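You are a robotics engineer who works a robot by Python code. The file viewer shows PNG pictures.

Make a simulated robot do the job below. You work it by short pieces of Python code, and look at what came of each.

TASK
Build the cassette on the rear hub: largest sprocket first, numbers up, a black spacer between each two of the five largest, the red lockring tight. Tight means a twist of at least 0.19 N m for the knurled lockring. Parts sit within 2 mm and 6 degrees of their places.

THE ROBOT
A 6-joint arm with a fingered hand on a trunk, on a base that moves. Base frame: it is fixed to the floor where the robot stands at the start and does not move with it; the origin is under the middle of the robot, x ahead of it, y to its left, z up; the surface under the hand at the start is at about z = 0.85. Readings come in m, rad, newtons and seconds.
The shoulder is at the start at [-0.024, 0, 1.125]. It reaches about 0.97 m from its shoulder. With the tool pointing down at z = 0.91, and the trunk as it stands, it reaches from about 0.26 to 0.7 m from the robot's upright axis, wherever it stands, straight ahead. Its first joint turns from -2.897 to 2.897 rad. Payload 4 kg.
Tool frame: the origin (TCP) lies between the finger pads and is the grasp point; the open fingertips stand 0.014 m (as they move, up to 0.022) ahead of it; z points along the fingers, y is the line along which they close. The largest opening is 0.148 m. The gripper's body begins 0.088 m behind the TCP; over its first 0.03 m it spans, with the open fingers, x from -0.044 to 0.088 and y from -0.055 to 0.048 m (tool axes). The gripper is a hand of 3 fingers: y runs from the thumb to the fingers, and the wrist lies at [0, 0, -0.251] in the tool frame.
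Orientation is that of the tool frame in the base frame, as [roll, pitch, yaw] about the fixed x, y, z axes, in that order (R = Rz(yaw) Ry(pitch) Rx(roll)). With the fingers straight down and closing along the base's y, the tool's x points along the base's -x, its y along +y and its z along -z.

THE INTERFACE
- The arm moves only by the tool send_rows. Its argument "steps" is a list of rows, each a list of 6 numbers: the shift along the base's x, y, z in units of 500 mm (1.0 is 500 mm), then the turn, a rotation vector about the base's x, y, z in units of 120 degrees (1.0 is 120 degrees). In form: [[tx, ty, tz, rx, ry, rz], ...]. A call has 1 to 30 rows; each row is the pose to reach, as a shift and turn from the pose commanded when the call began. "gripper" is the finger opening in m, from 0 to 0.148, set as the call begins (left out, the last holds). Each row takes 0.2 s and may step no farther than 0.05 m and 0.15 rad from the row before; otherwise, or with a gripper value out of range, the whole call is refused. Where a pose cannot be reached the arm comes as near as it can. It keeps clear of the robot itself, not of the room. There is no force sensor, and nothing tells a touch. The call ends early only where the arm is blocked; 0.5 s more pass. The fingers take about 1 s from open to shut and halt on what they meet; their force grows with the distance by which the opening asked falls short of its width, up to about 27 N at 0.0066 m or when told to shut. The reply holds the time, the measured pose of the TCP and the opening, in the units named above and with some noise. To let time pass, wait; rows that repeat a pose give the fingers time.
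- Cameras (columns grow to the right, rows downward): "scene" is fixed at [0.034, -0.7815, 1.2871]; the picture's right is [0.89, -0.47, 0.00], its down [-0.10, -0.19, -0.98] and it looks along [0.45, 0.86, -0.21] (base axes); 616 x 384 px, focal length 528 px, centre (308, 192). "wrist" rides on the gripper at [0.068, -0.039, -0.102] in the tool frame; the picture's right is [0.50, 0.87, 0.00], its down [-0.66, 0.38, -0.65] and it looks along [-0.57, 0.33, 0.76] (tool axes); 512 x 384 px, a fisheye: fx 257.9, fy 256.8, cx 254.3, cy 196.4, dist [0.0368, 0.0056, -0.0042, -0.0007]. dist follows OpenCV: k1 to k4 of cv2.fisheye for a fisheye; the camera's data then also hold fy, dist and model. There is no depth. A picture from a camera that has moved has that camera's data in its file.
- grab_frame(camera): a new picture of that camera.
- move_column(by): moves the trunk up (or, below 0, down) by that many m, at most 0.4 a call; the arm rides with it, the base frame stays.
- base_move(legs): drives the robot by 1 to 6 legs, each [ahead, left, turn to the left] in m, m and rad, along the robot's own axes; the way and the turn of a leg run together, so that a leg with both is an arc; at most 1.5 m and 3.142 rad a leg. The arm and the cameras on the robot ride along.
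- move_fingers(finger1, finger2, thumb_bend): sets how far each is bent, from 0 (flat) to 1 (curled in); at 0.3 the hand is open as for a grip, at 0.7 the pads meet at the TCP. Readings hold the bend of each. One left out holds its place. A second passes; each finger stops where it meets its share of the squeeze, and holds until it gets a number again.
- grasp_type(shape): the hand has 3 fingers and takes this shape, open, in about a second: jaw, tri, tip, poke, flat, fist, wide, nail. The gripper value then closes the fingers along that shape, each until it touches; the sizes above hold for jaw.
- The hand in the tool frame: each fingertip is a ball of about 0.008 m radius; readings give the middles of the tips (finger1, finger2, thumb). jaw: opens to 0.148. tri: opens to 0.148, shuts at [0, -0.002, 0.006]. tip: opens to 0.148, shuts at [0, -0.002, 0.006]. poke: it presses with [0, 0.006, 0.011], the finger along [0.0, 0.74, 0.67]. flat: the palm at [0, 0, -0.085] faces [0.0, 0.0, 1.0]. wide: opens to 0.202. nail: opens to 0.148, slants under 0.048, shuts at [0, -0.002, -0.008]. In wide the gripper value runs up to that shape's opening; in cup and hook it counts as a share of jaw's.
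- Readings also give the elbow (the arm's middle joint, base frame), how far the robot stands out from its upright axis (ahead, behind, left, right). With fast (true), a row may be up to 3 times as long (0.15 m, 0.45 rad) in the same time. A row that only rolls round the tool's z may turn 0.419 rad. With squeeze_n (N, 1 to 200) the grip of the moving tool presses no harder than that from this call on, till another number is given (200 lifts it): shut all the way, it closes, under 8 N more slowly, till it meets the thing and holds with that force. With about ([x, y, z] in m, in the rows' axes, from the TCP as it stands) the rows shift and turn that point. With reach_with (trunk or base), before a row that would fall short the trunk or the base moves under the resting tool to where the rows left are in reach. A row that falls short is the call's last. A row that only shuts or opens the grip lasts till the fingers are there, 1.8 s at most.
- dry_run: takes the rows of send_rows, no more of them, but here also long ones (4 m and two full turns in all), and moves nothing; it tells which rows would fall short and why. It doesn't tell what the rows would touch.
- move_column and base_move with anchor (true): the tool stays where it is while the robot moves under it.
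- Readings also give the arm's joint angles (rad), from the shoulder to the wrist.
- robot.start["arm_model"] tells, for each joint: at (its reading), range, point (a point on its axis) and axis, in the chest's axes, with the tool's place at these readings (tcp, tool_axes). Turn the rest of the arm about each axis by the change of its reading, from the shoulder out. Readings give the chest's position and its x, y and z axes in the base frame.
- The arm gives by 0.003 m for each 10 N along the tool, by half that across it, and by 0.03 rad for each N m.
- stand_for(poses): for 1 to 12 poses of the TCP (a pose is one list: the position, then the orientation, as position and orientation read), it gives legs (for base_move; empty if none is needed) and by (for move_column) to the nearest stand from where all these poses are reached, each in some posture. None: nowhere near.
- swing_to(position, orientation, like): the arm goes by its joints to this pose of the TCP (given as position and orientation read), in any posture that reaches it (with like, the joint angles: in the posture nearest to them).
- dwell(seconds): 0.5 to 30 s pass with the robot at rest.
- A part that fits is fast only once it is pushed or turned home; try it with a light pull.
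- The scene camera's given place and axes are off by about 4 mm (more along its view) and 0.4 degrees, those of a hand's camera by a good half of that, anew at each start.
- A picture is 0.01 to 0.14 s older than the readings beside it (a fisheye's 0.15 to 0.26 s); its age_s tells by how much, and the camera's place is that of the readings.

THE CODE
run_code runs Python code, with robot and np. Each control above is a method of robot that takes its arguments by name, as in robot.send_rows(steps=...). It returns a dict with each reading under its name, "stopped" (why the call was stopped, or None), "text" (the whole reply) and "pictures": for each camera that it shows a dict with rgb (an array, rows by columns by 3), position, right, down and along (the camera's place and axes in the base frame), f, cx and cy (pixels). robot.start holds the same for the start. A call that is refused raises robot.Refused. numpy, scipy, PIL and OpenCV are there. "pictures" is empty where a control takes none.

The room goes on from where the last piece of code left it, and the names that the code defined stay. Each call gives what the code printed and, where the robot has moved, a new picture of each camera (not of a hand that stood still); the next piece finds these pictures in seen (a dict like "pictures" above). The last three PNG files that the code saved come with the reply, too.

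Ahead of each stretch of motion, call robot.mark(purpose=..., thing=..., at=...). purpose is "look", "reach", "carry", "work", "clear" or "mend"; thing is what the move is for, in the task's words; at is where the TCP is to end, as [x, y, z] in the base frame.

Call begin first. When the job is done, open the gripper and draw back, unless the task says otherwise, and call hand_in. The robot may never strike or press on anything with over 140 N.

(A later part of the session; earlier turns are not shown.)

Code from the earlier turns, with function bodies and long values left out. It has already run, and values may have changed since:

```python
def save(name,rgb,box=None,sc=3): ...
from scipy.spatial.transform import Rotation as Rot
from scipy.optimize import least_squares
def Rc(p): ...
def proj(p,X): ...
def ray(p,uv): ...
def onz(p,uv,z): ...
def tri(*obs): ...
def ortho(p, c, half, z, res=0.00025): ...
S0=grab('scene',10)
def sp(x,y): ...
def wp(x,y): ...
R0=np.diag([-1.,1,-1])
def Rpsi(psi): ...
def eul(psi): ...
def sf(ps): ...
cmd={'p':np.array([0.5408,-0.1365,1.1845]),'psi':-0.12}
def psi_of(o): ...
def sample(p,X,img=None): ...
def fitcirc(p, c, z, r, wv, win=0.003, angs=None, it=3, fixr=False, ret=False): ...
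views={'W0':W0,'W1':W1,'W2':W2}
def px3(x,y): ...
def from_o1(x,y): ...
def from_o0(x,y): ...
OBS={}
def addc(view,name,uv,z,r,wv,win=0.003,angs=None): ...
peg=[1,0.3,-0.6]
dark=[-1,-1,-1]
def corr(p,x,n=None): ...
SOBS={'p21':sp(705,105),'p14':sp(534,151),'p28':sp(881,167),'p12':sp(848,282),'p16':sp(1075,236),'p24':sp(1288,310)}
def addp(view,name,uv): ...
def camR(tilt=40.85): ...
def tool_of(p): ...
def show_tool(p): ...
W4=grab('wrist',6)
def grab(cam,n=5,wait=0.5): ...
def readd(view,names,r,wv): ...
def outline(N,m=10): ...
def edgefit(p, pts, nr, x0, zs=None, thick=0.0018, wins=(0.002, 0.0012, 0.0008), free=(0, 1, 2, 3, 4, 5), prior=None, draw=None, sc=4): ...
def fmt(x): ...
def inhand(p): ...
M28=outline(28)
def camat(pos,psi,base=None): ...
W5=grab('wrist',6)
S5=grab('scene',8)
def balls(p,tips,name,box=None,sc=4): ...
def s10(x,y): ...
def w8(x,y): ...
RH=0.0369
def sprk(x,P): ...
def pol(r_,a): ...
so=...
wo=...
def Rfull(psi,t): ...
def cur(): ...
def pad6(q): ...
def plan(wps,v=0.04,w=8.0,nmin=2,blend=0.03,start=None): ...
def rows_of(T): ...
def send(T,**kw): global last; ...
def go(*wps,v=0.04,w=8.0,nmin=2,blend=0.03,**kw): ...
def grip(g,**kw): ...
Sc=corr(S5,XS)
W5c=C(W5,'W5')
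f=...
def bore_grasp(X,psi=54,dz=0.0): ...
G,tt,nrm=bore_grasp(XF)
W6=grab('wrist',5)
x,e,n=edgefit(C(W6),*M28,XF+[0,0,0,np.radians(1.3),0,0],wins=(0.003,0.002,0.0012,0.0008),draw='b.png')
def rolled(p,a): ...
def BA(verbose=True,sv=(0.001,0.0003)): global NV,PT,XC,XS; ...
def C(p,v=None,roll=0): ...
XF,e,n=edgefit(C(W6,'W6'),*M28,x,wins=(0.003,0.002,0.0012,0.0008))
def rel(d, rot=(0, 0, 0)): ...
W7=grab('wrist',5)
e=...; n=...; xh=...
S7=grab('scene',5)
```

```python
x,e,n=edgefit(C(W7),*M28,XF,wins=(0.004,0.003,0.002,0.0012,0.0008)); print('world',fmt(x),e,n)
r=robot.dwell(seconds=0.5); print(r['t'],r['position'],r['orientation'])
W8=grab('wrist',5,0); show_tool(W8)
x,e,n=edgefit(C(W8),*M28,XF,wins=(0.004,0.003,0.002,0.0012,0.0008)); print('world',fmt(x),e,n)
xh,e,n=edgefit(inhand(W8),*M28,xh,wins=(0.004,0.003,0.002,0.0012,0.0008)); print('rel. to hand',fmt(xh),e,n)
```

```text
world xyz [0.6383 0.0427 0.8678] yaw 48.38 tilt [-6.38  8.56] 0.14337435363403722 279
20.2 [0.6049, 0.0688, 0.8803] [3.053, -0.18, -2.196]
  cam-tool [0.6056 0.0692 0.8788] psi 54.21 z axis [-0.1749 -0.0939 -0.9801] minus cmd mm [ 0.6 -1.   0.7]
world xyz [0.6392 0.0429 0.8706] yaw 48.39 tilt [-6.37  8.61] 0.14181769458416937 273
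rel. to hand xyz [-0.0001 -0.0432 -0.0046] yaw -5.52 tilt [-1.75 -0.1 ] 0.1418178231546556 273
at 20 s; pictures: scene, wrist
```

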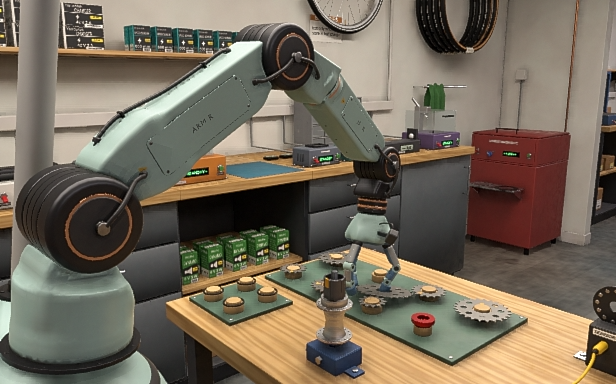

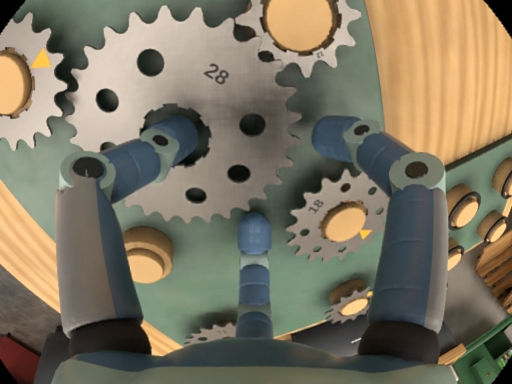

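```python
LAG={'W1':(np.array([0.1,-0.085,0]),np.zeros(3)),'W2':(np.array([0.148,0.2625,-0.24]),np.radians([0,0,-188])),'W3':(np.array([0,0,-0.1]),np.zeros(3)),
'W5':(np.array([-0.117,-0.077,0.01]),np.radians([0,0,84])),'W6':(np.array([0.06,0.047,-0.086]),np.radians([-3.4,4.3,19]))}
def lagged(p,v,lam):
    if v not in LAG: return p
    d,w=LAG[v]; k=lam/np.linalg.norm(d); t,R=tool_of(p); M=Rot.from_rotvec(-w*k).as_matrix(); q=dict(p); q['position']=t-d*k+M@(np.array(p['position'])-t)
    for k_ in('right','down','along'): q[k_]=M@np.array(p[k_])
    return q
views['W8']=W8
for nm in ['p18','p28','p14']: addc('W8',nm,proj(C(W8),PT[nm]),0.878,0.014,peg,0.002) if nm!='p14' else None
addc('W8','p12',proj(C(W8),PT['p12']),0.878,0.014,peg,0.002,angs=np.arange(20,200,4.))
def holes(view,X,angs,pre):
    p=views[view]
    for a in angs:
        P=sprk(X,pol(RH,a)); c,rr,e=fitcirc(C(p),P,P[2],0.0058,dark,0.002); OBS[(view,pre+str(a))]=(proj(C(p),[*c,P[2]]),None)
XK=XF-[0,0,0,np.radians(1.3),0,0]
holes('W6',XK,[90,135,225,270,45],'f'); holes('W8',XK,[90,135,225,270,45],'f')
def BA(verbose=True,sv=(0.001,0.0003)):
    global XC,XS,PT,NV
    vs=list(views); names=sorted({n for v,n in OBS}); names=[n for n in names if sum((v,n) in OBS for v in vs)+(n in SOBS)>=2]
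    X0=[tri(*([(views[v],OBS[(v,n)][0]) for v in vs if (v,n) in OBS]+([(S0,SOBS[n])] if n in SOBS else [])))[0] for n in names]
    idx={v:[i for i,n in enumerate(names) if (v,n) in OBS] for v in vs}; uv={v:np.array([OBS[(v,names[i])][0] for i in idx[v]]) for v in vs}
    si=[i for i,n in enumerate(names) if n in SOBS]; suv=np.array([SOBS[names[i]] for i in si]); nv=len(vs)
    hi=[names.index(h) for h in ['h1','h2','h3','h4','h5','h6']]; pi_=[names.index(h) for h in ['p28','p24','p21','p18','p16']]; fi=[names.index(h) for h in ['f90','f270','f45','f225']]
    def res(x,det=False):
        N=x[12:12+7*nv].reshape(nv,7); X=x[12+7*nv:].reshape(-1,3); out=[]
        for j,v in enumerate(vs): out.append(((proj(corr(lagged(views[v],v,N[j,6]),x[:6],N[j]),X[idx[v]])-uv[v])/0.2).ravel())
        out.append(((proj(corr(S0,x[6:12]),X[si])-suv)/0.3).ravel())
        if det: return out
        dd=np.linalg.norm(X[[hi[1],hi[0],hi[2],fi[0],fi[2]]]-X[[hi[4],hi[3],hi[5],fi[1],fi[3]]],axis=1)
        out+= [x[:3]/0.004,x[3:6]/0.002,x[6:9]/0.008,x[9:12]/0.006,(X[hi,2]-X[hi,2].mean())/0.0001,(X[pi_,2]-X[pi_,2].mean())/0.0003,(dd-dd.mean())/0.0001]
        for j,v in enumerate(vs): k=3 if v=='W0' else 1; out+=[N[j,:3]/(sv[0]*k),N[j,3:6]/(sv[1]*k),(N[j,6:]-0.002)/0.003]
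        return np.concatenate(out)
    f=least_squares(res,np.r_[np.zeros(12+7*nv),np.ravel(X0)],loss='soft_l1',f_scale=2,x_scale=0.001)
    XC=f.x[:6];XS=f.x[6:12];NV=dict(zip(vs,f.x[12:12+7*nv].reshape(nv,7)));PT=dict(zip(names,f.x[12+7*nv:].reshape(-1,3)))
    sd=np.sqrt(np.diag(np.linalg.inv(f.jac.T@f.jac)))
    print('wrist rot deg',np.degrees(XC[:3]).round(3),'pos mm',(XC[3:]*1e3).round(2),'sd',np.degrees(sd[:3]).round(3),(sd[3:6]*1e3).round(2));print('scene',np.degrees(XS[:3]).round(3),(XS[3:]*1e3).round(2))
    for v,o in zip(vs+['S'],res(f.x,True)): print(v,'rms px',round(np.sqrt(np.mean(o**2))*(.3 if v=='S' else .2),2),(NV[v]*1e3).round(2) if v in NV else '')
    print('hole circle',np.linalg.norm(PT['h2']-PT['h5']))
    if verbose: print({n:PT[n].round(4).tolist() for n in names})
def C(p,v=None):
    if v: return corr(lagged(p,v,NV[v][6]),XC,NV[v])
    return corr(p,XC)
BA()
xh,e,n=edgefit(inhand(W8),*M28,xh,wins=(0.004,0.003,0.002,0.0012,0.0008)); print('rel. to hand',fmt(xh),e,n)
x,e,n=edgefit(C(W4),*M28,[*PT['p28'][:2],0.875,-0.01,0,0],wins=(0.004,0.003,0.002,0.0012,0.0008)); print('W4 world',fmt(x),e,n)
x,e,n=edgefit(inhand(W4),*M28,[0,0,-0.002,np.radians(-172.9),0,0],wins=(0.004,0.003,0.002,0.0012,0.0008)); print('W4 hand',fmt(x),e,n)
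balls(W8,last['fingertips'],'a.png',(60,40,420,280),4)
```

```text
W8 p18 [0.5509 0.1144] 0.0141 0.11
W8 p28 [0.6857 0.1185] 0.014 0.14
W8 p12 [ 0.5777 -0.0049] 0.0141 0.06
wrist rot deg [ 0.205 -0.094  0.2  ] pos mm [0.77 1.19 0.54] sd [0.058 0.086 0.108] [0.43 1.06 1.45]
scene [-0.544  0.128 -0.202] [ 0.08 -2.43 -3.95]
W0 rms px 0.12 [ 1.64 -1.58  2.11  2.07  0.33  0.43  2.  ]
W1 rms px 0.12 [ 0.6   0.02  0.01  0.07  0.03 -0.21 -1.16]
W2 rms px 0.06 [ 0.78  0.66 -0.54  0.65 -0.4  -0.24  2.14]
W3 rms px 0.07 [-0.59 -0.03 -0.58 -0.99  0.29 -0.01  1.14]
W5 rms px 0.14 [-1.45  0.55  0.15 -0.46  0.    0.21  2.46]
W6 rms px 0.09 [ 0.35  0.84 -0.35  0.61 -0.58  0.26  0.15]
W8 rms px 0.06 [-0.27 -0.26  0.81 -0.22  0.58 -0.07  2.  ]
S rms px 0.3 
hole circle 0.07360583305800329
{'axle': [0.4257, -0.1184, 1.0048], 'f135': [0.602, 0.0426, 0.877], 'f225': [0.64, 0.0068, 0.8763], 'f270': [0.6653, 0.0182, 0.871], 'f45': [0.6369, 0.08, 0.8686], 'f90': [0.6117, 0.0687, 0.8733], 'h1': [0.7105, 0.1442, 0.877], 'h2': [0.6849, 0.1559, 0.877], 'h3': [0.6584, 0.1462, 0.877], 'h4': [0.6565, 0.0941, 0.877], 'h5': [0.6823, 0.0824, 0.877], 'h6': [0.7086, 0.0923, 0.877], 'lock': [0.6053, -0.119, 0.8846], 'p12': [0.578, -0.0024, 0.881], 'p14': [0.5247, 0.2314, 0.881], 'p16': [0.7122, -0.0074, 0.8805], 'p18': [0.5512, 0.1146, 0.8807], 'p21': [0.652, 0.2557, 0.8805], 'p24': [0.7395, -0.1245, 0.8807], 'p28': [0.6836, 0.1191, 0.8806], 'sc1': [0.4798, 0.2626, 0.8605], 'sc2': [0.589, -0.2076, 0.8607], 'sc3': [0.8057, -0.1583, 0.8595], 'sc4': [0.2952, 0.221, 0.8598], 'sc5': [0.3258, 0.0881, 0.86], 'sc6': [0.4548, 0.1173, 0.8607], 'sc7': [0.6962, 0.3117, 0.8607], 'spA': [0.3441, 0.1247, 0.88], 'spB': [0.4223, 0.1431, 0.8791], 'spC': [0.4054, 0.2148, 0.8803], 'spD': [0.3273, 0.1981, 0.8795]}
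rel. to hand xyz [-0.0007 -0.0428 -0.0027] yaw -5.40 tilt [-1.74 -0.05] 0.1418210602072164 273
W4 world xyz [0.685  0.1194 0.8774] yaw -0.16 tilt [ 0.06 -0.15] 0.15687658619057016 281
W4 hand xyz [-0.0023  0.0011  0.0002] yaw -172.83 tilt [-0.22  0.45] 0.15688301965617465 281
at 20 s; pictures: a.png
```

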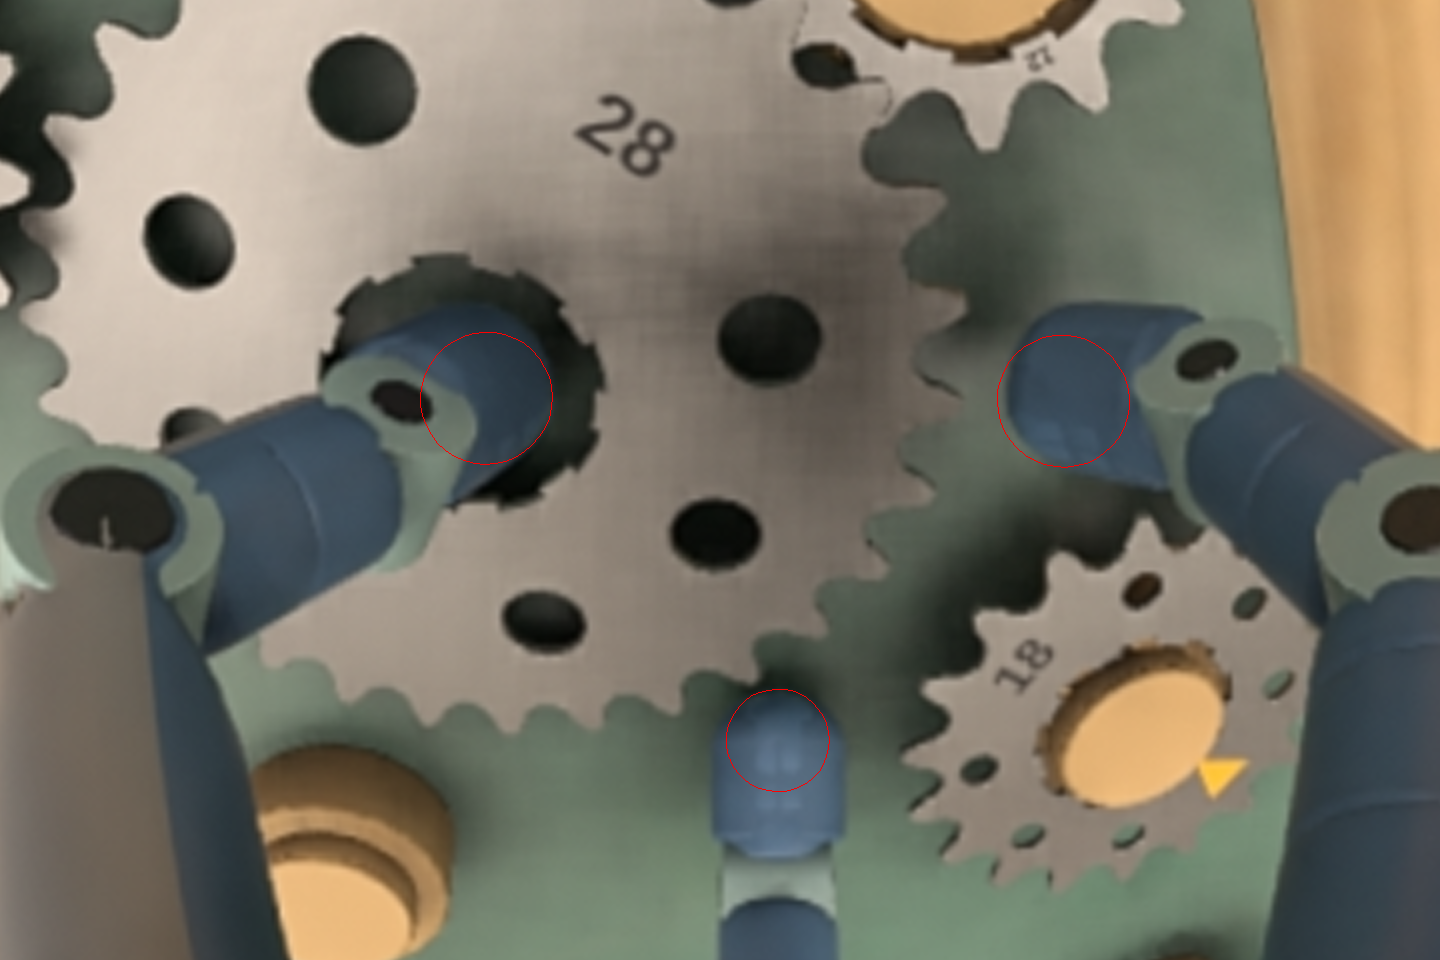

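```python
XC=0.5*(XC+np.r_[np.radians([0.252,0.013,0.129]),0.0003,0.00004,0.00221])
def fit_hand(M,x0,p=None,**kw):
    global WL
    WL=p=grab('wrist',4,0) if p is None else p
    x,e,n=edgefit(inhand(p),*M,x0,**{'wins':(0.004,0.003,0.002,0.0012,0.0008),**kw}); print('  in hand',fmt(x),round(e,2),n); return x
xh=fit_hand(M28,xh,W8)
r=send([cur()]*3,gripper=0.046,squeeze_n=10)
xh=fit_hand(M28,xh); balls(WL,last['fingertips'],'a.png',(60,40,420,280),4)
S7=grab('scene',5,0); save('b.png',S7['rgb'],(325,235,455,325),10)
```

```text
in hand xyz [-0.0004 -0.043  -0.0037] yaw -5.46 tilt [-1.74 -0.08] 0.14 273
t 21.9 n 3 cmd [ 0.605   0.0702  0.8781 53.8163 -5.5411 10.2034] | pos [0.6048, 0.069, 0.8805] psi 54.18 w 0.0483 q7 -2.15
  tip r [28.4 28.9 32.1] z [4.8 5.  5.7] [0.59, 0.59, 0.57]
  in hand xyz [-0.0008 -0.0432 -0.0037] yaw -4.77 tilt [ 0.18 -0.69] 0.17 283
at 22 s; pictures: scene, wrist, a.png, b.png
```

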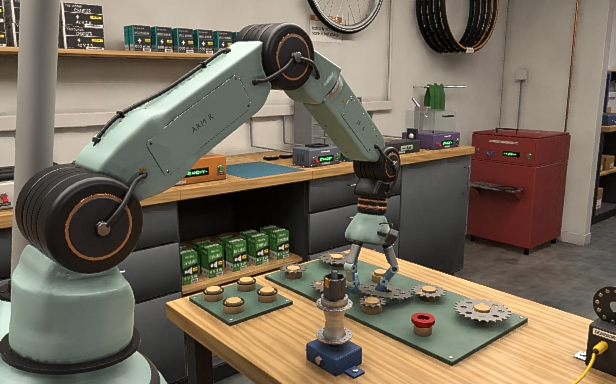

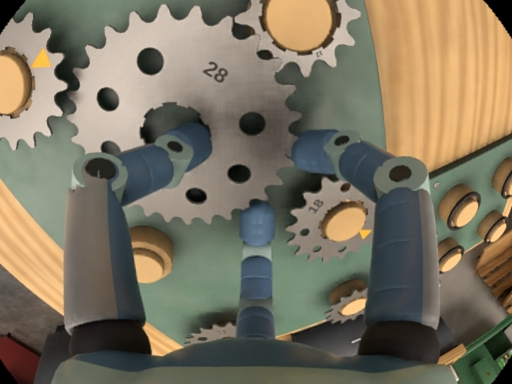

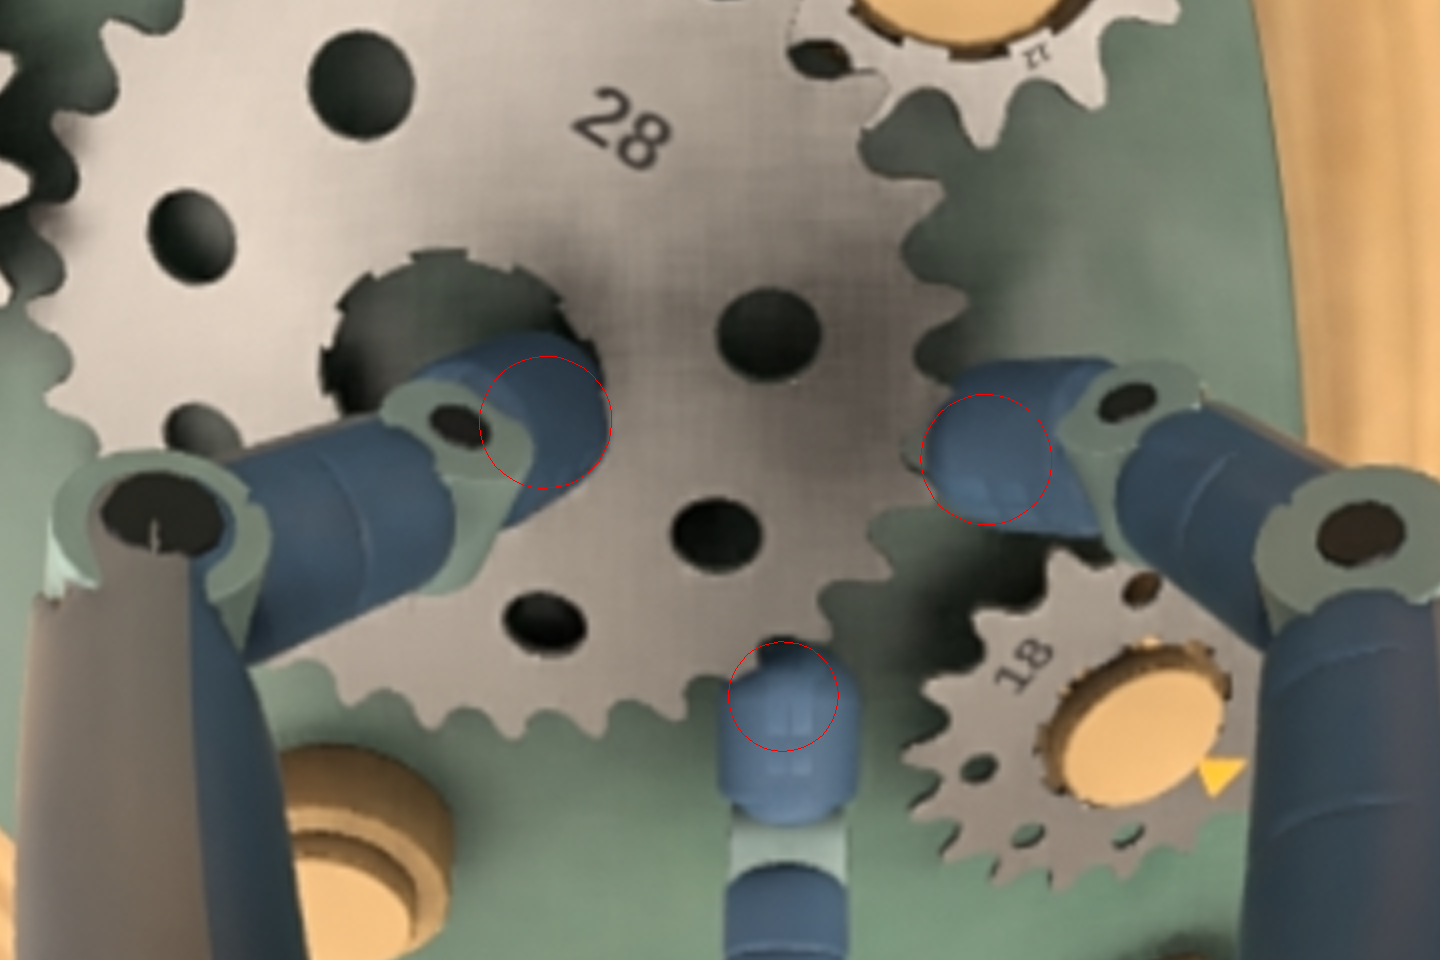

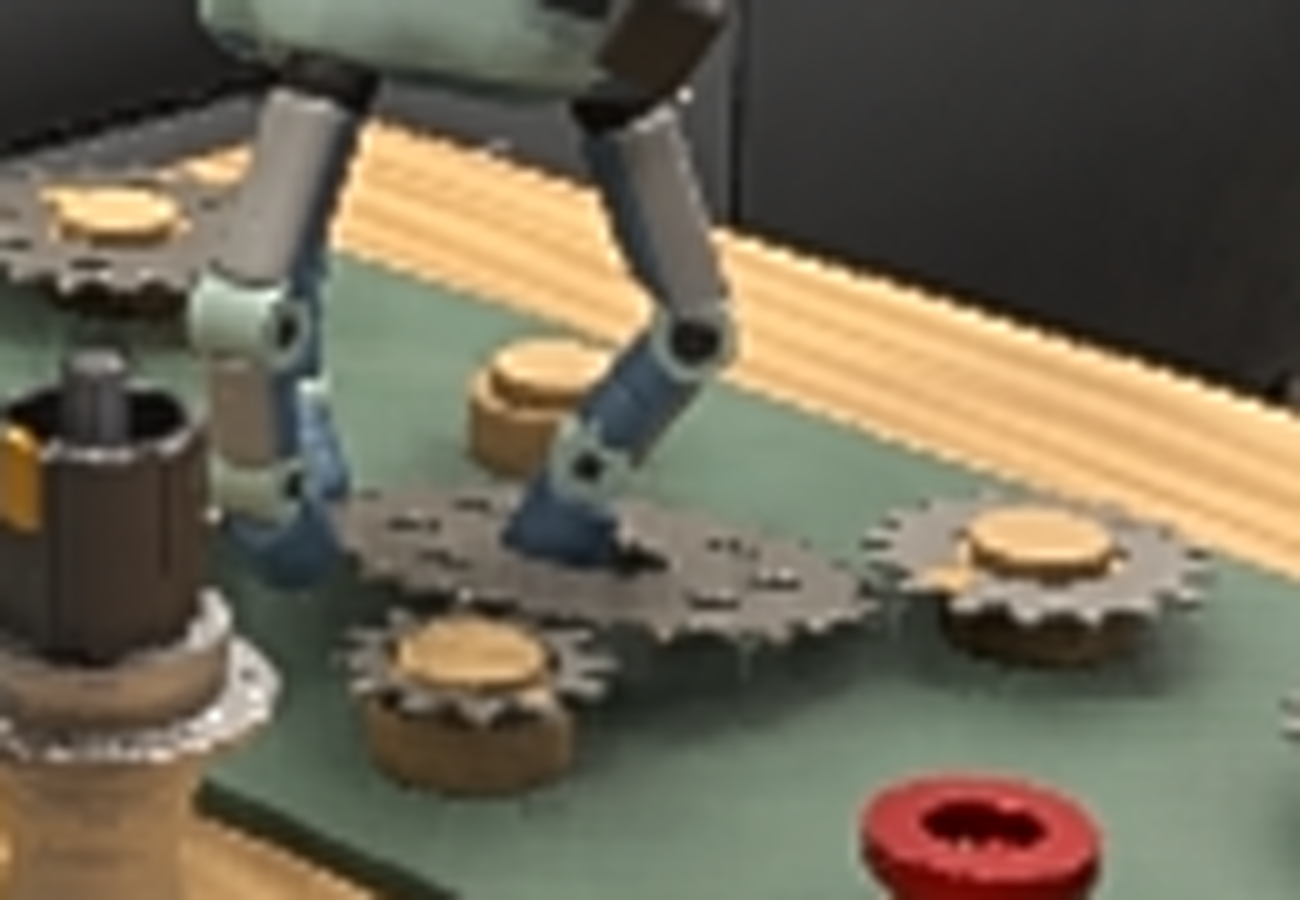

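```python
c0=cur()
T=[c0+[-0.001,0.001,0.003,0,0,0],c0+[-0.0025,0.004,0.008,0,0.5,-1],c0+[-0.002,0.008,0.014,0,1.5,-3],c0+[-0.001,0.010,0.018,0,2.5,-4.5]]
r=send(T+[T[-1]]*2)
xh=fit_hand(M28,xh); balls(WL,last['fingertips'],'a.png',(60,40,420,280),4)
S7=grab('scene',5,0); save('b.png',S7['rgb'],(325,235,455,325),10)
```

```text
t 23.2 n 6 cmd [ 0.604   0.0802  0.8961 53.8163 -3.0411  5.7034] | pos [0.6058, 0.0807, 0.8966] psi 53.89 w 0.0471 q7 -2.149
  tip r [30.4 30.8 30.8] z [5.6 6.1 6.3] [0.58, 0.58, 0.57]
  in hand xyz [-0.0013 -0.0445 -0.0028] yaw -4.61 tilt [2.91 0.58] 0.42 294
at 23 s; pictures: scene, wrist, a.png, b.png
```

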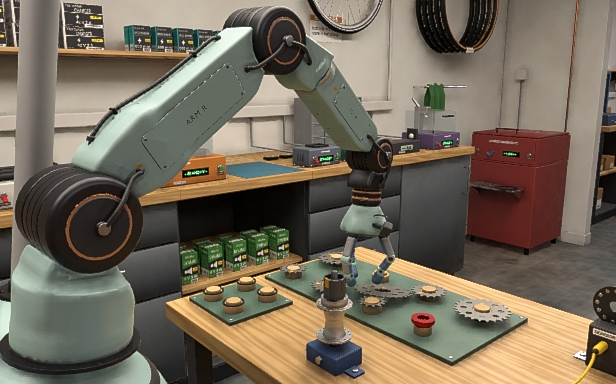

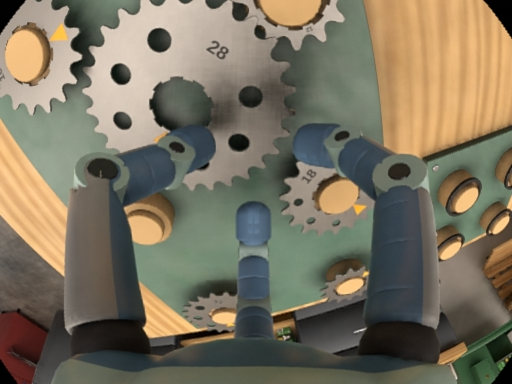

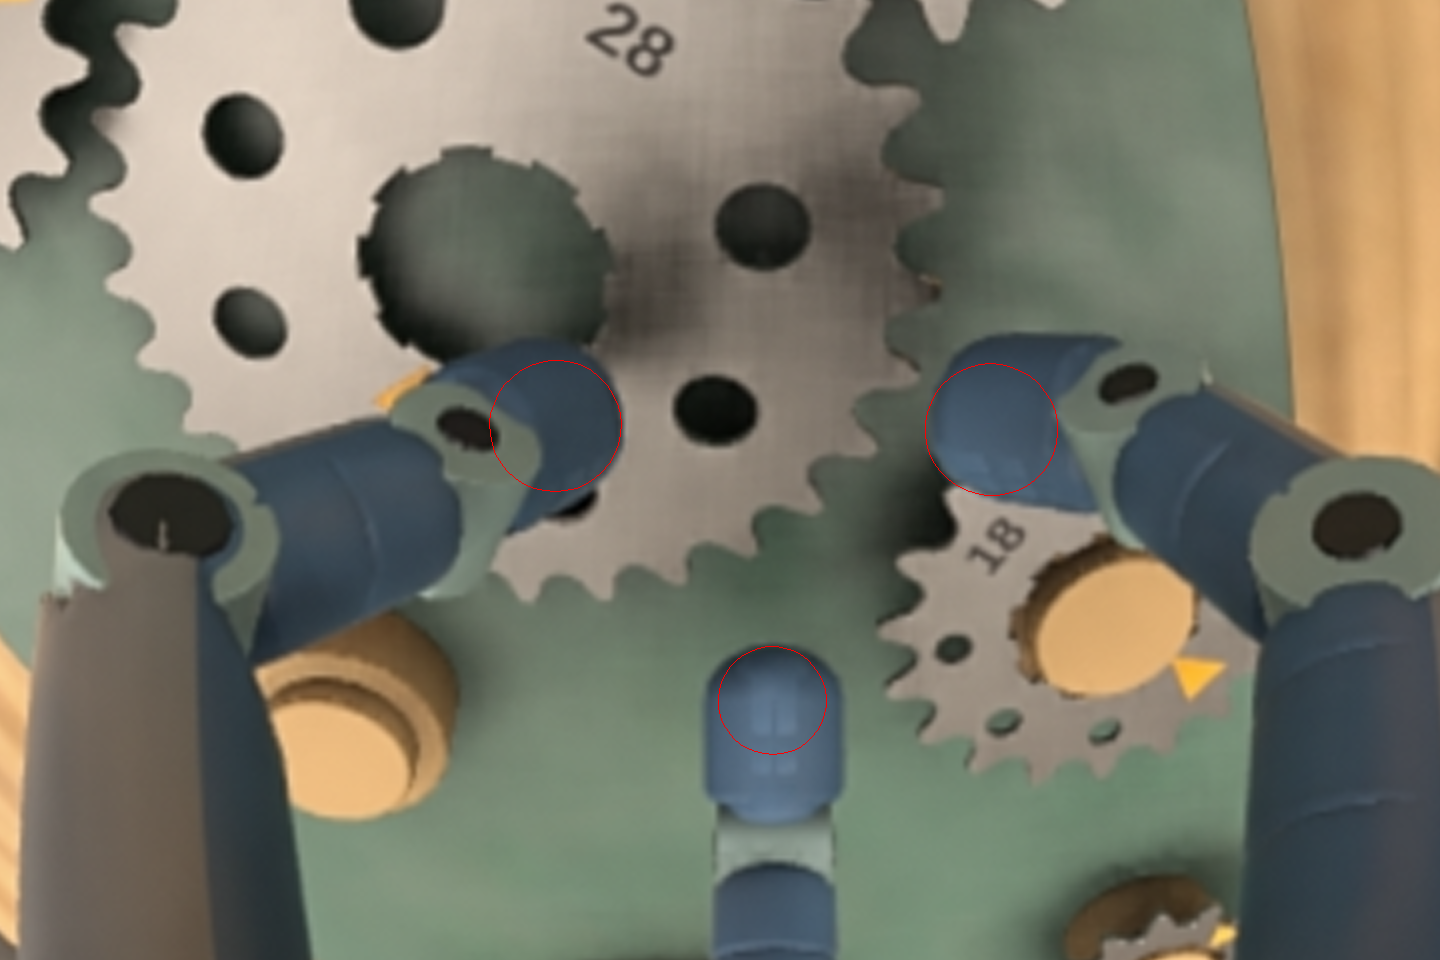

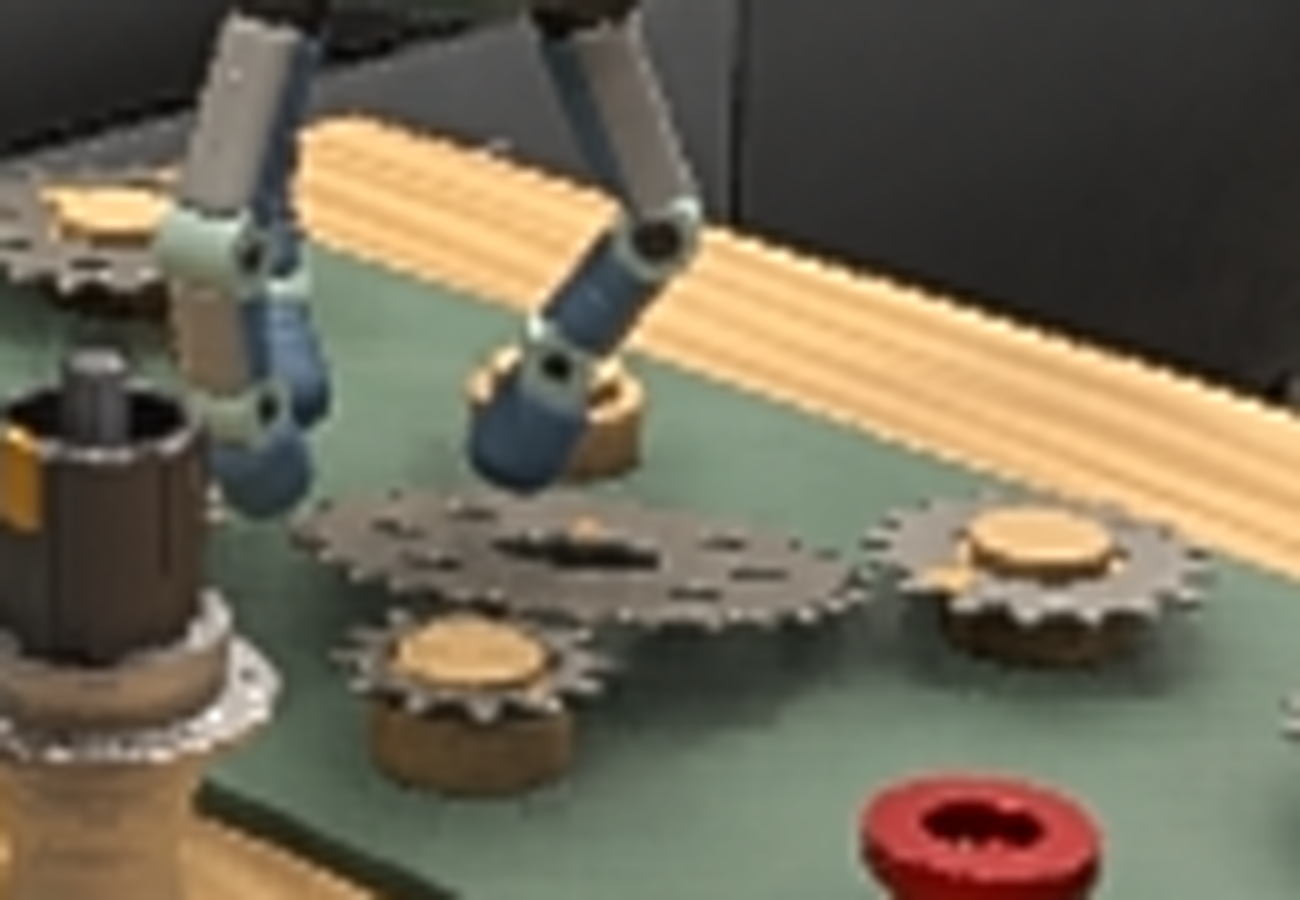

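```python
def fit_world(M,x0,p,**kw):
    x,e,n=edgefit(C(p),*M,x0,**{'wins':(0.004,0.003,0.002,0.0012,0.0008),**kw}); print('  world',fmt(x),round(e,2),n); return x
best=None
for dx in(-0.003,0,0.003):
  for dy in(0,0.003):
    for da in (-4,0,4):
        x,e,n=edgefit(C(WL),*M28,XF+[dx,dy,0.001,np.radians(da),0,0],wins=(0.003,0.002,0.0012,0.0008))
        if best is None or e<best[1]: best=(x,e,n)
XF=fit_world(M28,best[0],WL,draw='a.png'); show_tool(WL)
```

```text
world xyz [0.6385 0.0452 0.8704] yaw 48.92 tilt [-6.6   8.13] 0.14 269
  cam-tool [0.6064 0.0796 0.8954] psi 53.85 z axis [-0.0996 -0.0529 -0.9936] minus cmd mm [ 2.4 -0.6 -0.8]
at 23 s; pictures: a.png
```

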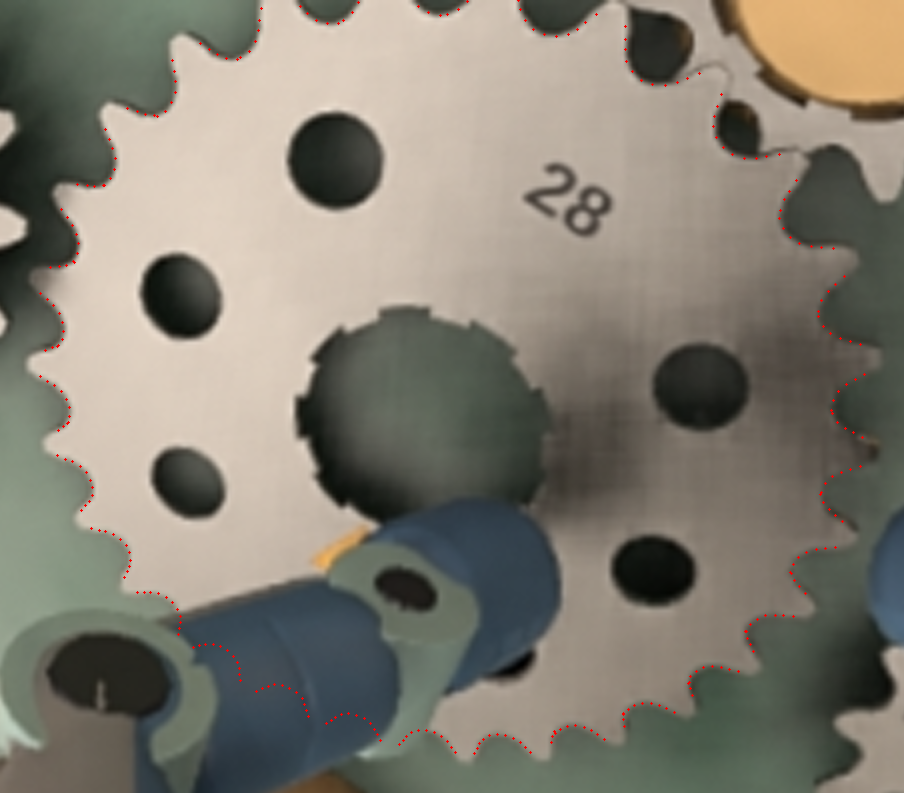

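```python
def Tof(x):
    T=np.eye(4); T[:3,:3]=Rot.from_rotvec([x[4],x[5],0]).as_matrix()@Rot.from_rotvec([0,0,x[3]]).as_matrix(); T[:3,3]=x[:3]; return T
def xof(T,yaw0=0):
    z=T[:3,2]; ax=np.cross([0,0,1],z); t=ax/(np.linalg.norm(ax)+1e-12)*np.arcsin(np.linalg.norm(ax)); M=Rot.from_rotvec(-t).as_matrix()@T[:3,:3]
    a=np.arctan2(M[1,0],M[0,0]); a+=2*np.pi*round((yaw0-a)/2/np.pi); return np.r_[T[:3,3],a,t[:2]]
def Thand(p):
    t,R=tool_of(p); T=np.eye(4); T[:3,:3]=R@R0.T; T[:3,3]=t; return T
def Tcmd(): c=cur(); return Tof(np.r_[c[:3],np.radians(c[3:])])
def pose_of(T,psi0=None):
    x=xof(T,np.radians(cmd['psi'] if psi0 is None else psi0)); return np.r_[x[:3],np.degrees(x[3:])]
want=np.array([0,-0.0428,-0.0021,np.radians(-5.3),np.radians(-3.8),0])
G=pose_of(Tof(XF)@np.linalg.inv(Tof(want))); G[:3]-=[0.001,-0.0007,0.0003]; print(G)
up=Rfull(G[3],G[4:])@np.array([0,0,-1.]); A=G.copy(); A[:3]+=up*0.016
T=plan([A,G],v=0.009,w=3,blend=0.004)
r=send(list(T)+[G],gripper=0.064)
xh=fit_hand(M28,want); show_tool(WL)
balls(WL,last['fingertips'],'a.png',(60,40,420,280),4)
```

```text
[ 0.60382579  0.07150021  0.87699624 53.88345629 -4.35199703 11.21234808]
t 24.7 n 7 cmd [ 0.6038  0.0715  0.877  53.8835 -4.352  11.2123] | pos [0.6057, 0.0716, 0.8791] psi 54.29 w 0.0647 q7 -2.173
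  tip r [40.2 41.2 40. ] z [6.2 5.9 4.5] [0.53, 0.53, 0.52]
  in hand xyz [-0.0008 -0.0409 -0.0026] yaw -5.13 tilt [-3.29  0.15] 0.14 286
  cam-tool [0.6048 0.0707 0.8772] psi 54.23 z axis [-0.1894 -0.0769 -0.9789] minus cmd mm [ 0.9 -0.8  0.2]
at 25 s; pictures: scene, wrist, a.png
```

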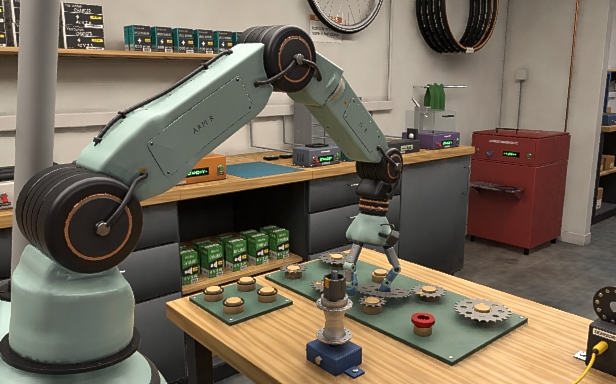

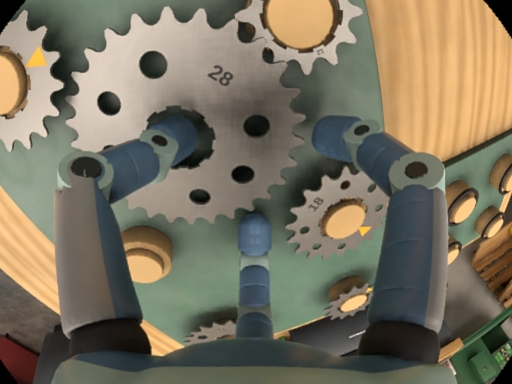

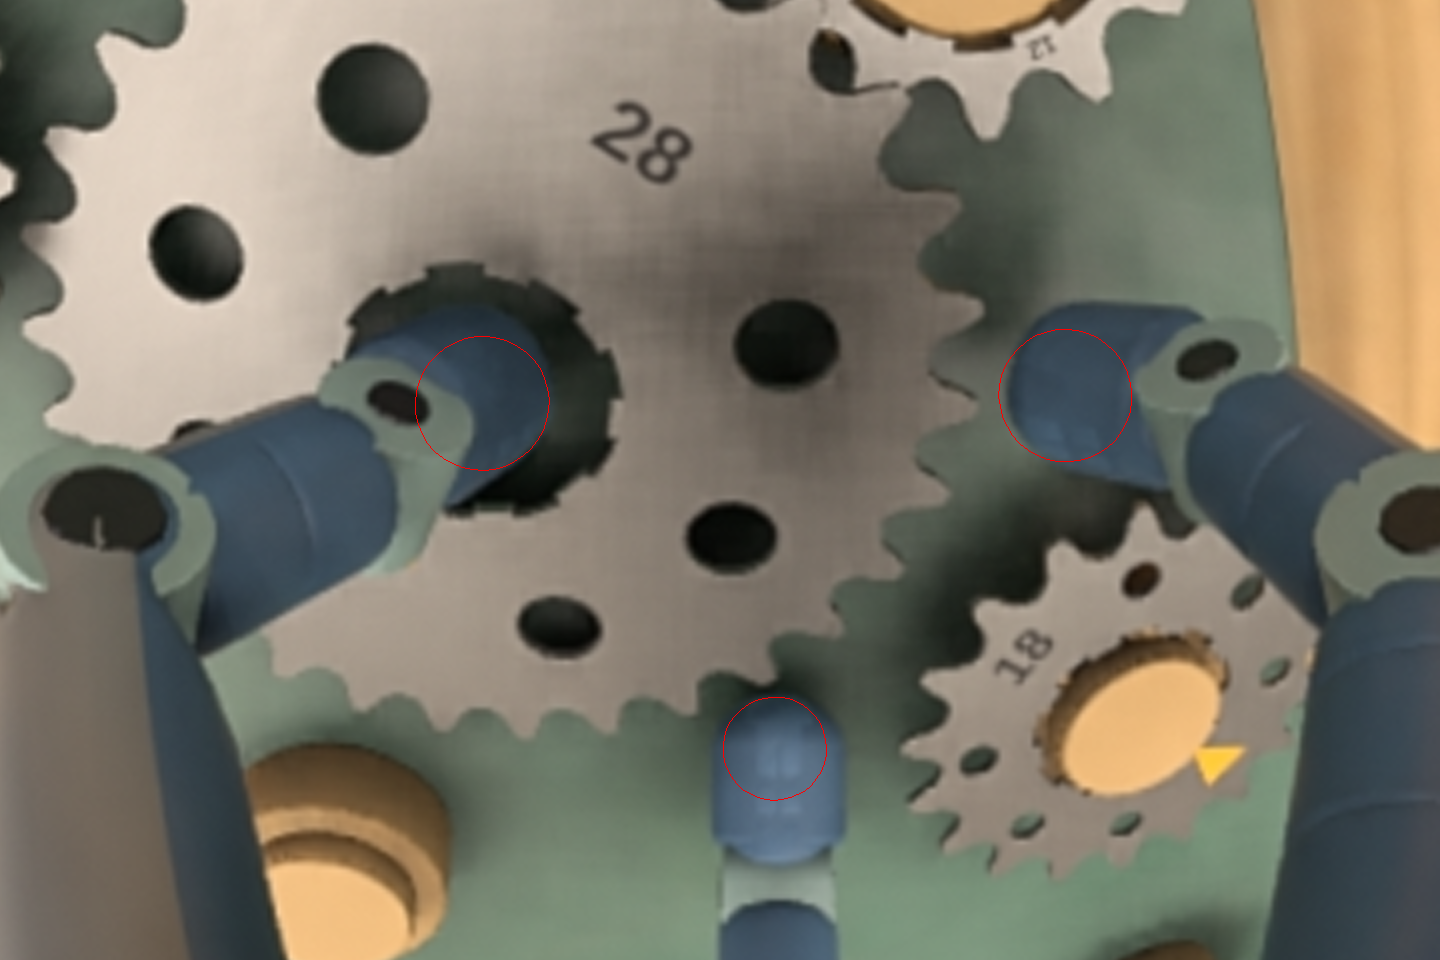

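```python
r=send([cur()]*3,gripper=0.041,squeeze_n=16); print(r['fingertips'])
xh=fit_hand(M28,xh); balls(WL,last['fingertips'],'a.png',(60,40,420,280),4)
c0=cur(); T=[c0+[-0.0005,0.0005,0.002,0,0,0],c0+[-0.001,0.001,0.004,0,0,0]]
r=send(T+[T[-1]]); print(r['fingertips'])
xh=fit_hand(M28,xh); balls(WL,last['fingertips'],'b.png',(60,40,420,280),4); show_tool(WL)
x=fit_world(M28,xof(Thand(WL)@Tof(xh)),WL)
```

```text
t 26.2 n 3 cmd [ 0.6038  0.0715  0.877  53.8835 -4.352  11.2123] | pos [0.6043, 0.0708, 0.8792] psi 54.29 w 0.042 q7 -2.176
  tip r [33.2 29.4 29.9] z [7.3 5.8 7.1] [0.56, 0.59, 0.59]
[[0.029, 0.0161, 0.0073], [-0.0253, 0.0149, 0.0058], [-0.0007, -0.0299, 0.0071]]
  in hand xyz [ 0.0008 -0.0413  0.0002] yaw -0.93 tilt [ 3.73 -2.76] 0.2 280
t 27.4 n 3 cmd [ 0.6028  0.0725  0.881  53.8835 -4.352  11.2123] | pos [0.6018, 0.0717, 0.8824] psi 54.35 w 0.0411 q7 -2.176
  tip r [28.2 29.4 29.3] z [5.8 5.8 5.7] [0.59, 0.59, 0.59]
[[0.0241, 0.0147, 0.0058], [-0.0253, 0.0149, 0.0058], [-0.0003, -0.0293, 0.0057]]
  in hand xyz [ 0.0012 -0.0416 -0.0009] yaw -1.60 tilt [ 5.9  -3.88] 0.19 290
  cam-tool [0.6038 0.0728 0.8813] psi 54.38 z axis [-0.1967 -0.0733 -0.9777] minus cmd mm [0.9 0.3 0.3]
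  world xyz [0.6374 0.049  0.8754] yaw 51.43 tilt [ 2.45 13.78] 0.19 290
at 27 s; pictures: scene, wrist, a.png, b.png
```

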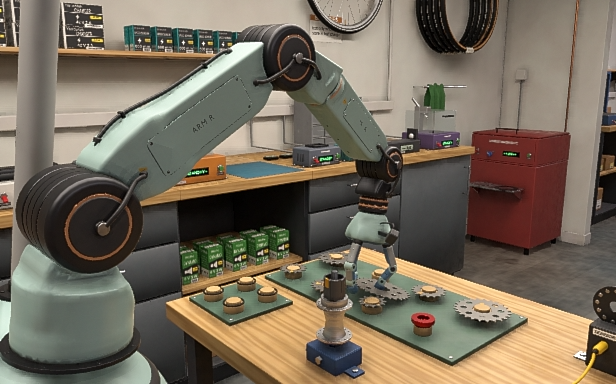

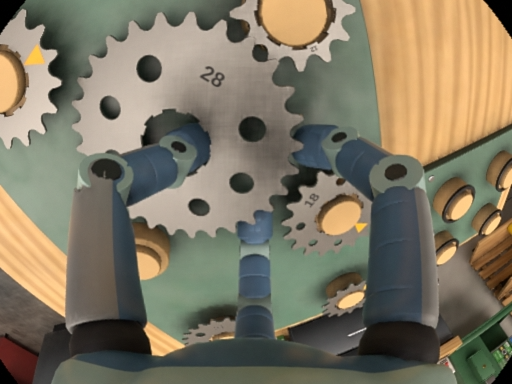

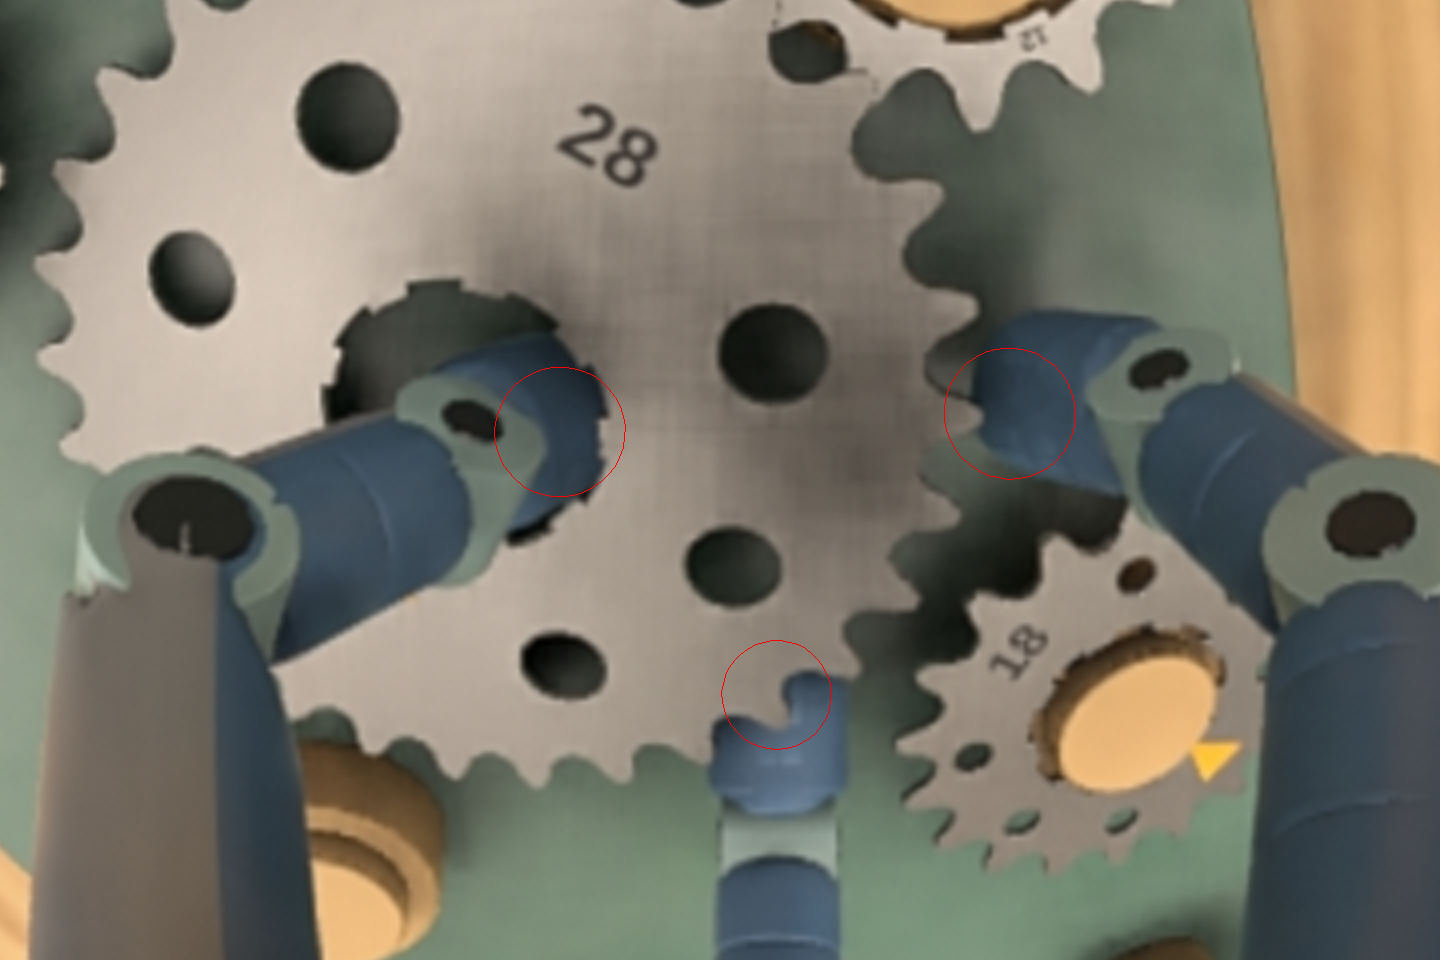

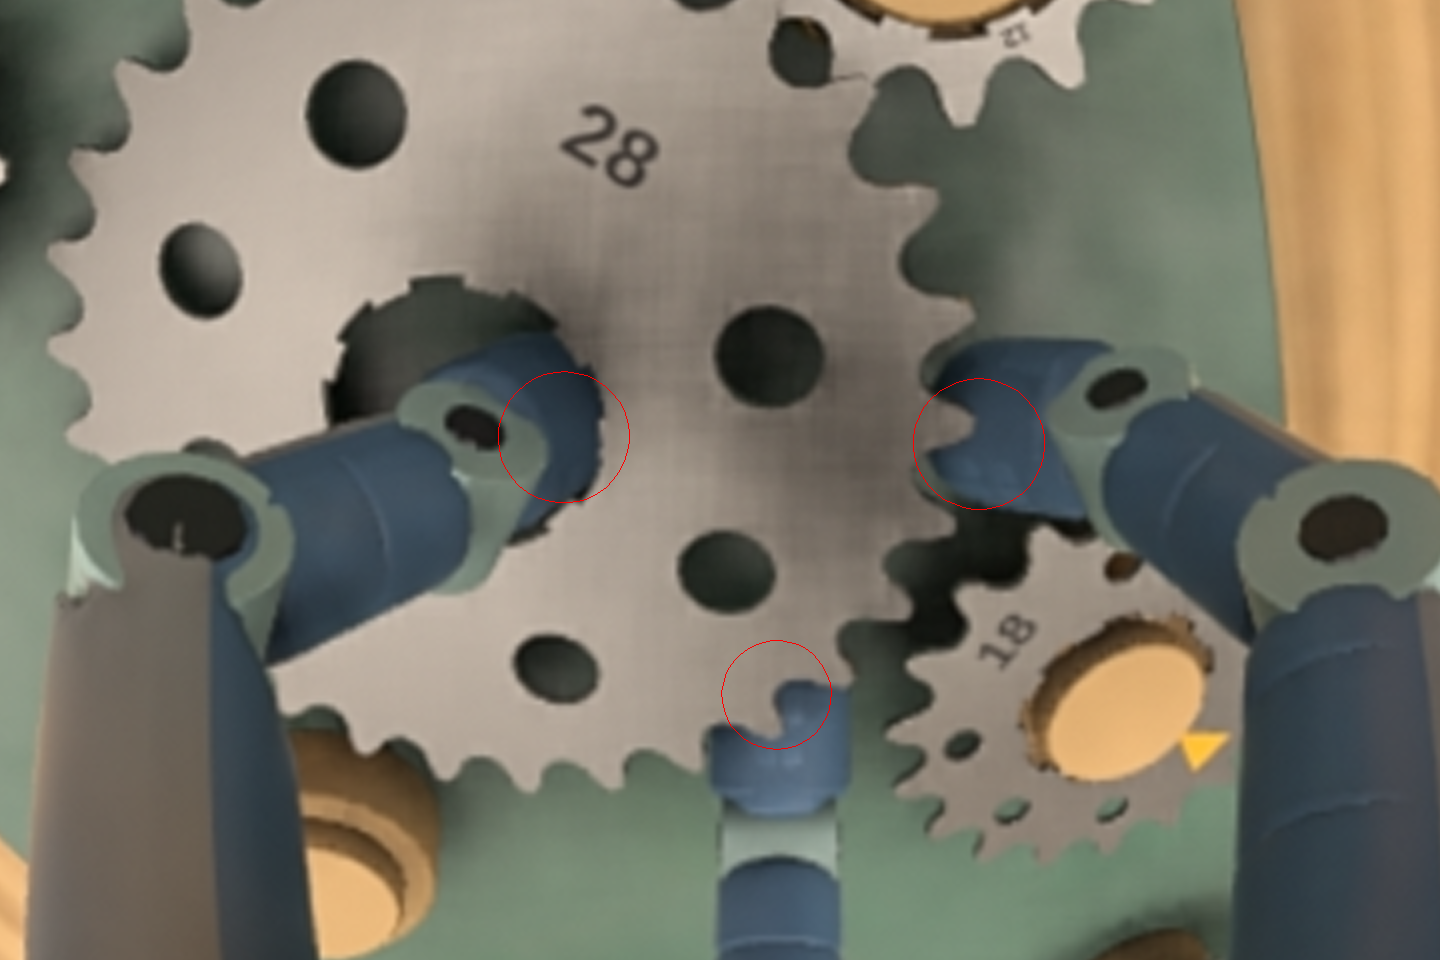

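```python
ZT=0.8584
def plate_T(O,m,th):
    m_,t_=np.radians(m),np.radians(th); mh=np.array([np.cos(m_),np.sin(m_),0]); y=mh*np.cos(t_)+np.array([0,0,np.sin(t_)]); z=-mh*np.sin(t_)+np.array([0,0,np.cos(t_)])
    T=np.eye(4); T[:3,:3]=np.c_[np.cross(y,z),y,z]; T[:3,3]=[O[0],O[1],ZT+0.0567*np.sin(t_)+0.0018*np.cos(t_)]; return T
INH=np.array([0,-0.0416,-0.0009,0,np.radians(5),0])
def hand_for(O,m,th):
    G=pose_of(plate_T(O,m,th)@np.linalg.inv(Tof(INH)),m-90); G[:3]-=[0.001,-0.0003,0.0003]; return G
G1=hand_for((0.640,0.058),135,28); G2=hand_for((0.662,0.088),105,36); G3=hand_for((0.6836,0.119),80,36)
print(G1.round(4),G2.round(4),G3.round(4),sep='\n')
print(robot.dry_run(steps=rows_of(plan([G1,G2,G3],v=0.01,w=6)))['text'])
T=plan([G1],v=0.005,w=3)
r=send(list(T)+[G1]); print(r['fingertips'])
xh=fit_hand(M28,xh); balls(WL,last['fingertips'],'a.png',(60,0,420,280),4); show_tool(WL)
x=fit_world(M28,xof(Thand(WL)@Tof(xh)),WL)
S7=grab('scene',5,0); save('b.png',S7['rgb'],(325,215,455,325),10)
```

```text
[ 0.6122  0.0851  0.9034 45.     16.2635 16.2635]
[ 0.6519  0.1223  0.9151 15.     29.9437  8.0234]
[  0.6887   0.154    0.9151 -10.      30.529   -5.3831]
every row is in reach
fingertips at the last pose, as now bent (base frame): [[0.669, 0.174, 0.918], [0.717, 0.165, 0.918], [0.686, 0.132, 0.895]]
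t 29.9 n 11 cmd [ 0.6122  0.0851  0.9034 45.     16.2635 16.2635] | pos [0.614, 0.0847, 0.9044] psi 45.13 w 0.042 q7 -2.367
  tip r [29.1 29.4 28.8] z [5.2 5.8 5.8] [0.59, 0.59, 0.58]
[[0.0253, 0.0144, 0.0052], [-0.0253, 0.0149, 0.0058], [0.0, -0.0288, 0.0058]]
  in hand xyz [ 0.0003 -0.0407  0.0012] yaw -2.63 tilt [5.  0.3] 0.21 276
  cam-tool [0.6136 0.086  0.9019] psi 45.12 z axis [-0.2733  0.2748 -0.9218] minus cmd mm [ 1.4  0.8 -1.5]
  world xyz [0.6408 0.0594 0.8873] yaw 42.58 tilt [19.47 19.85] 0.21 276
at 30 s; pictures: scene, wrist, a.png, b.png
```

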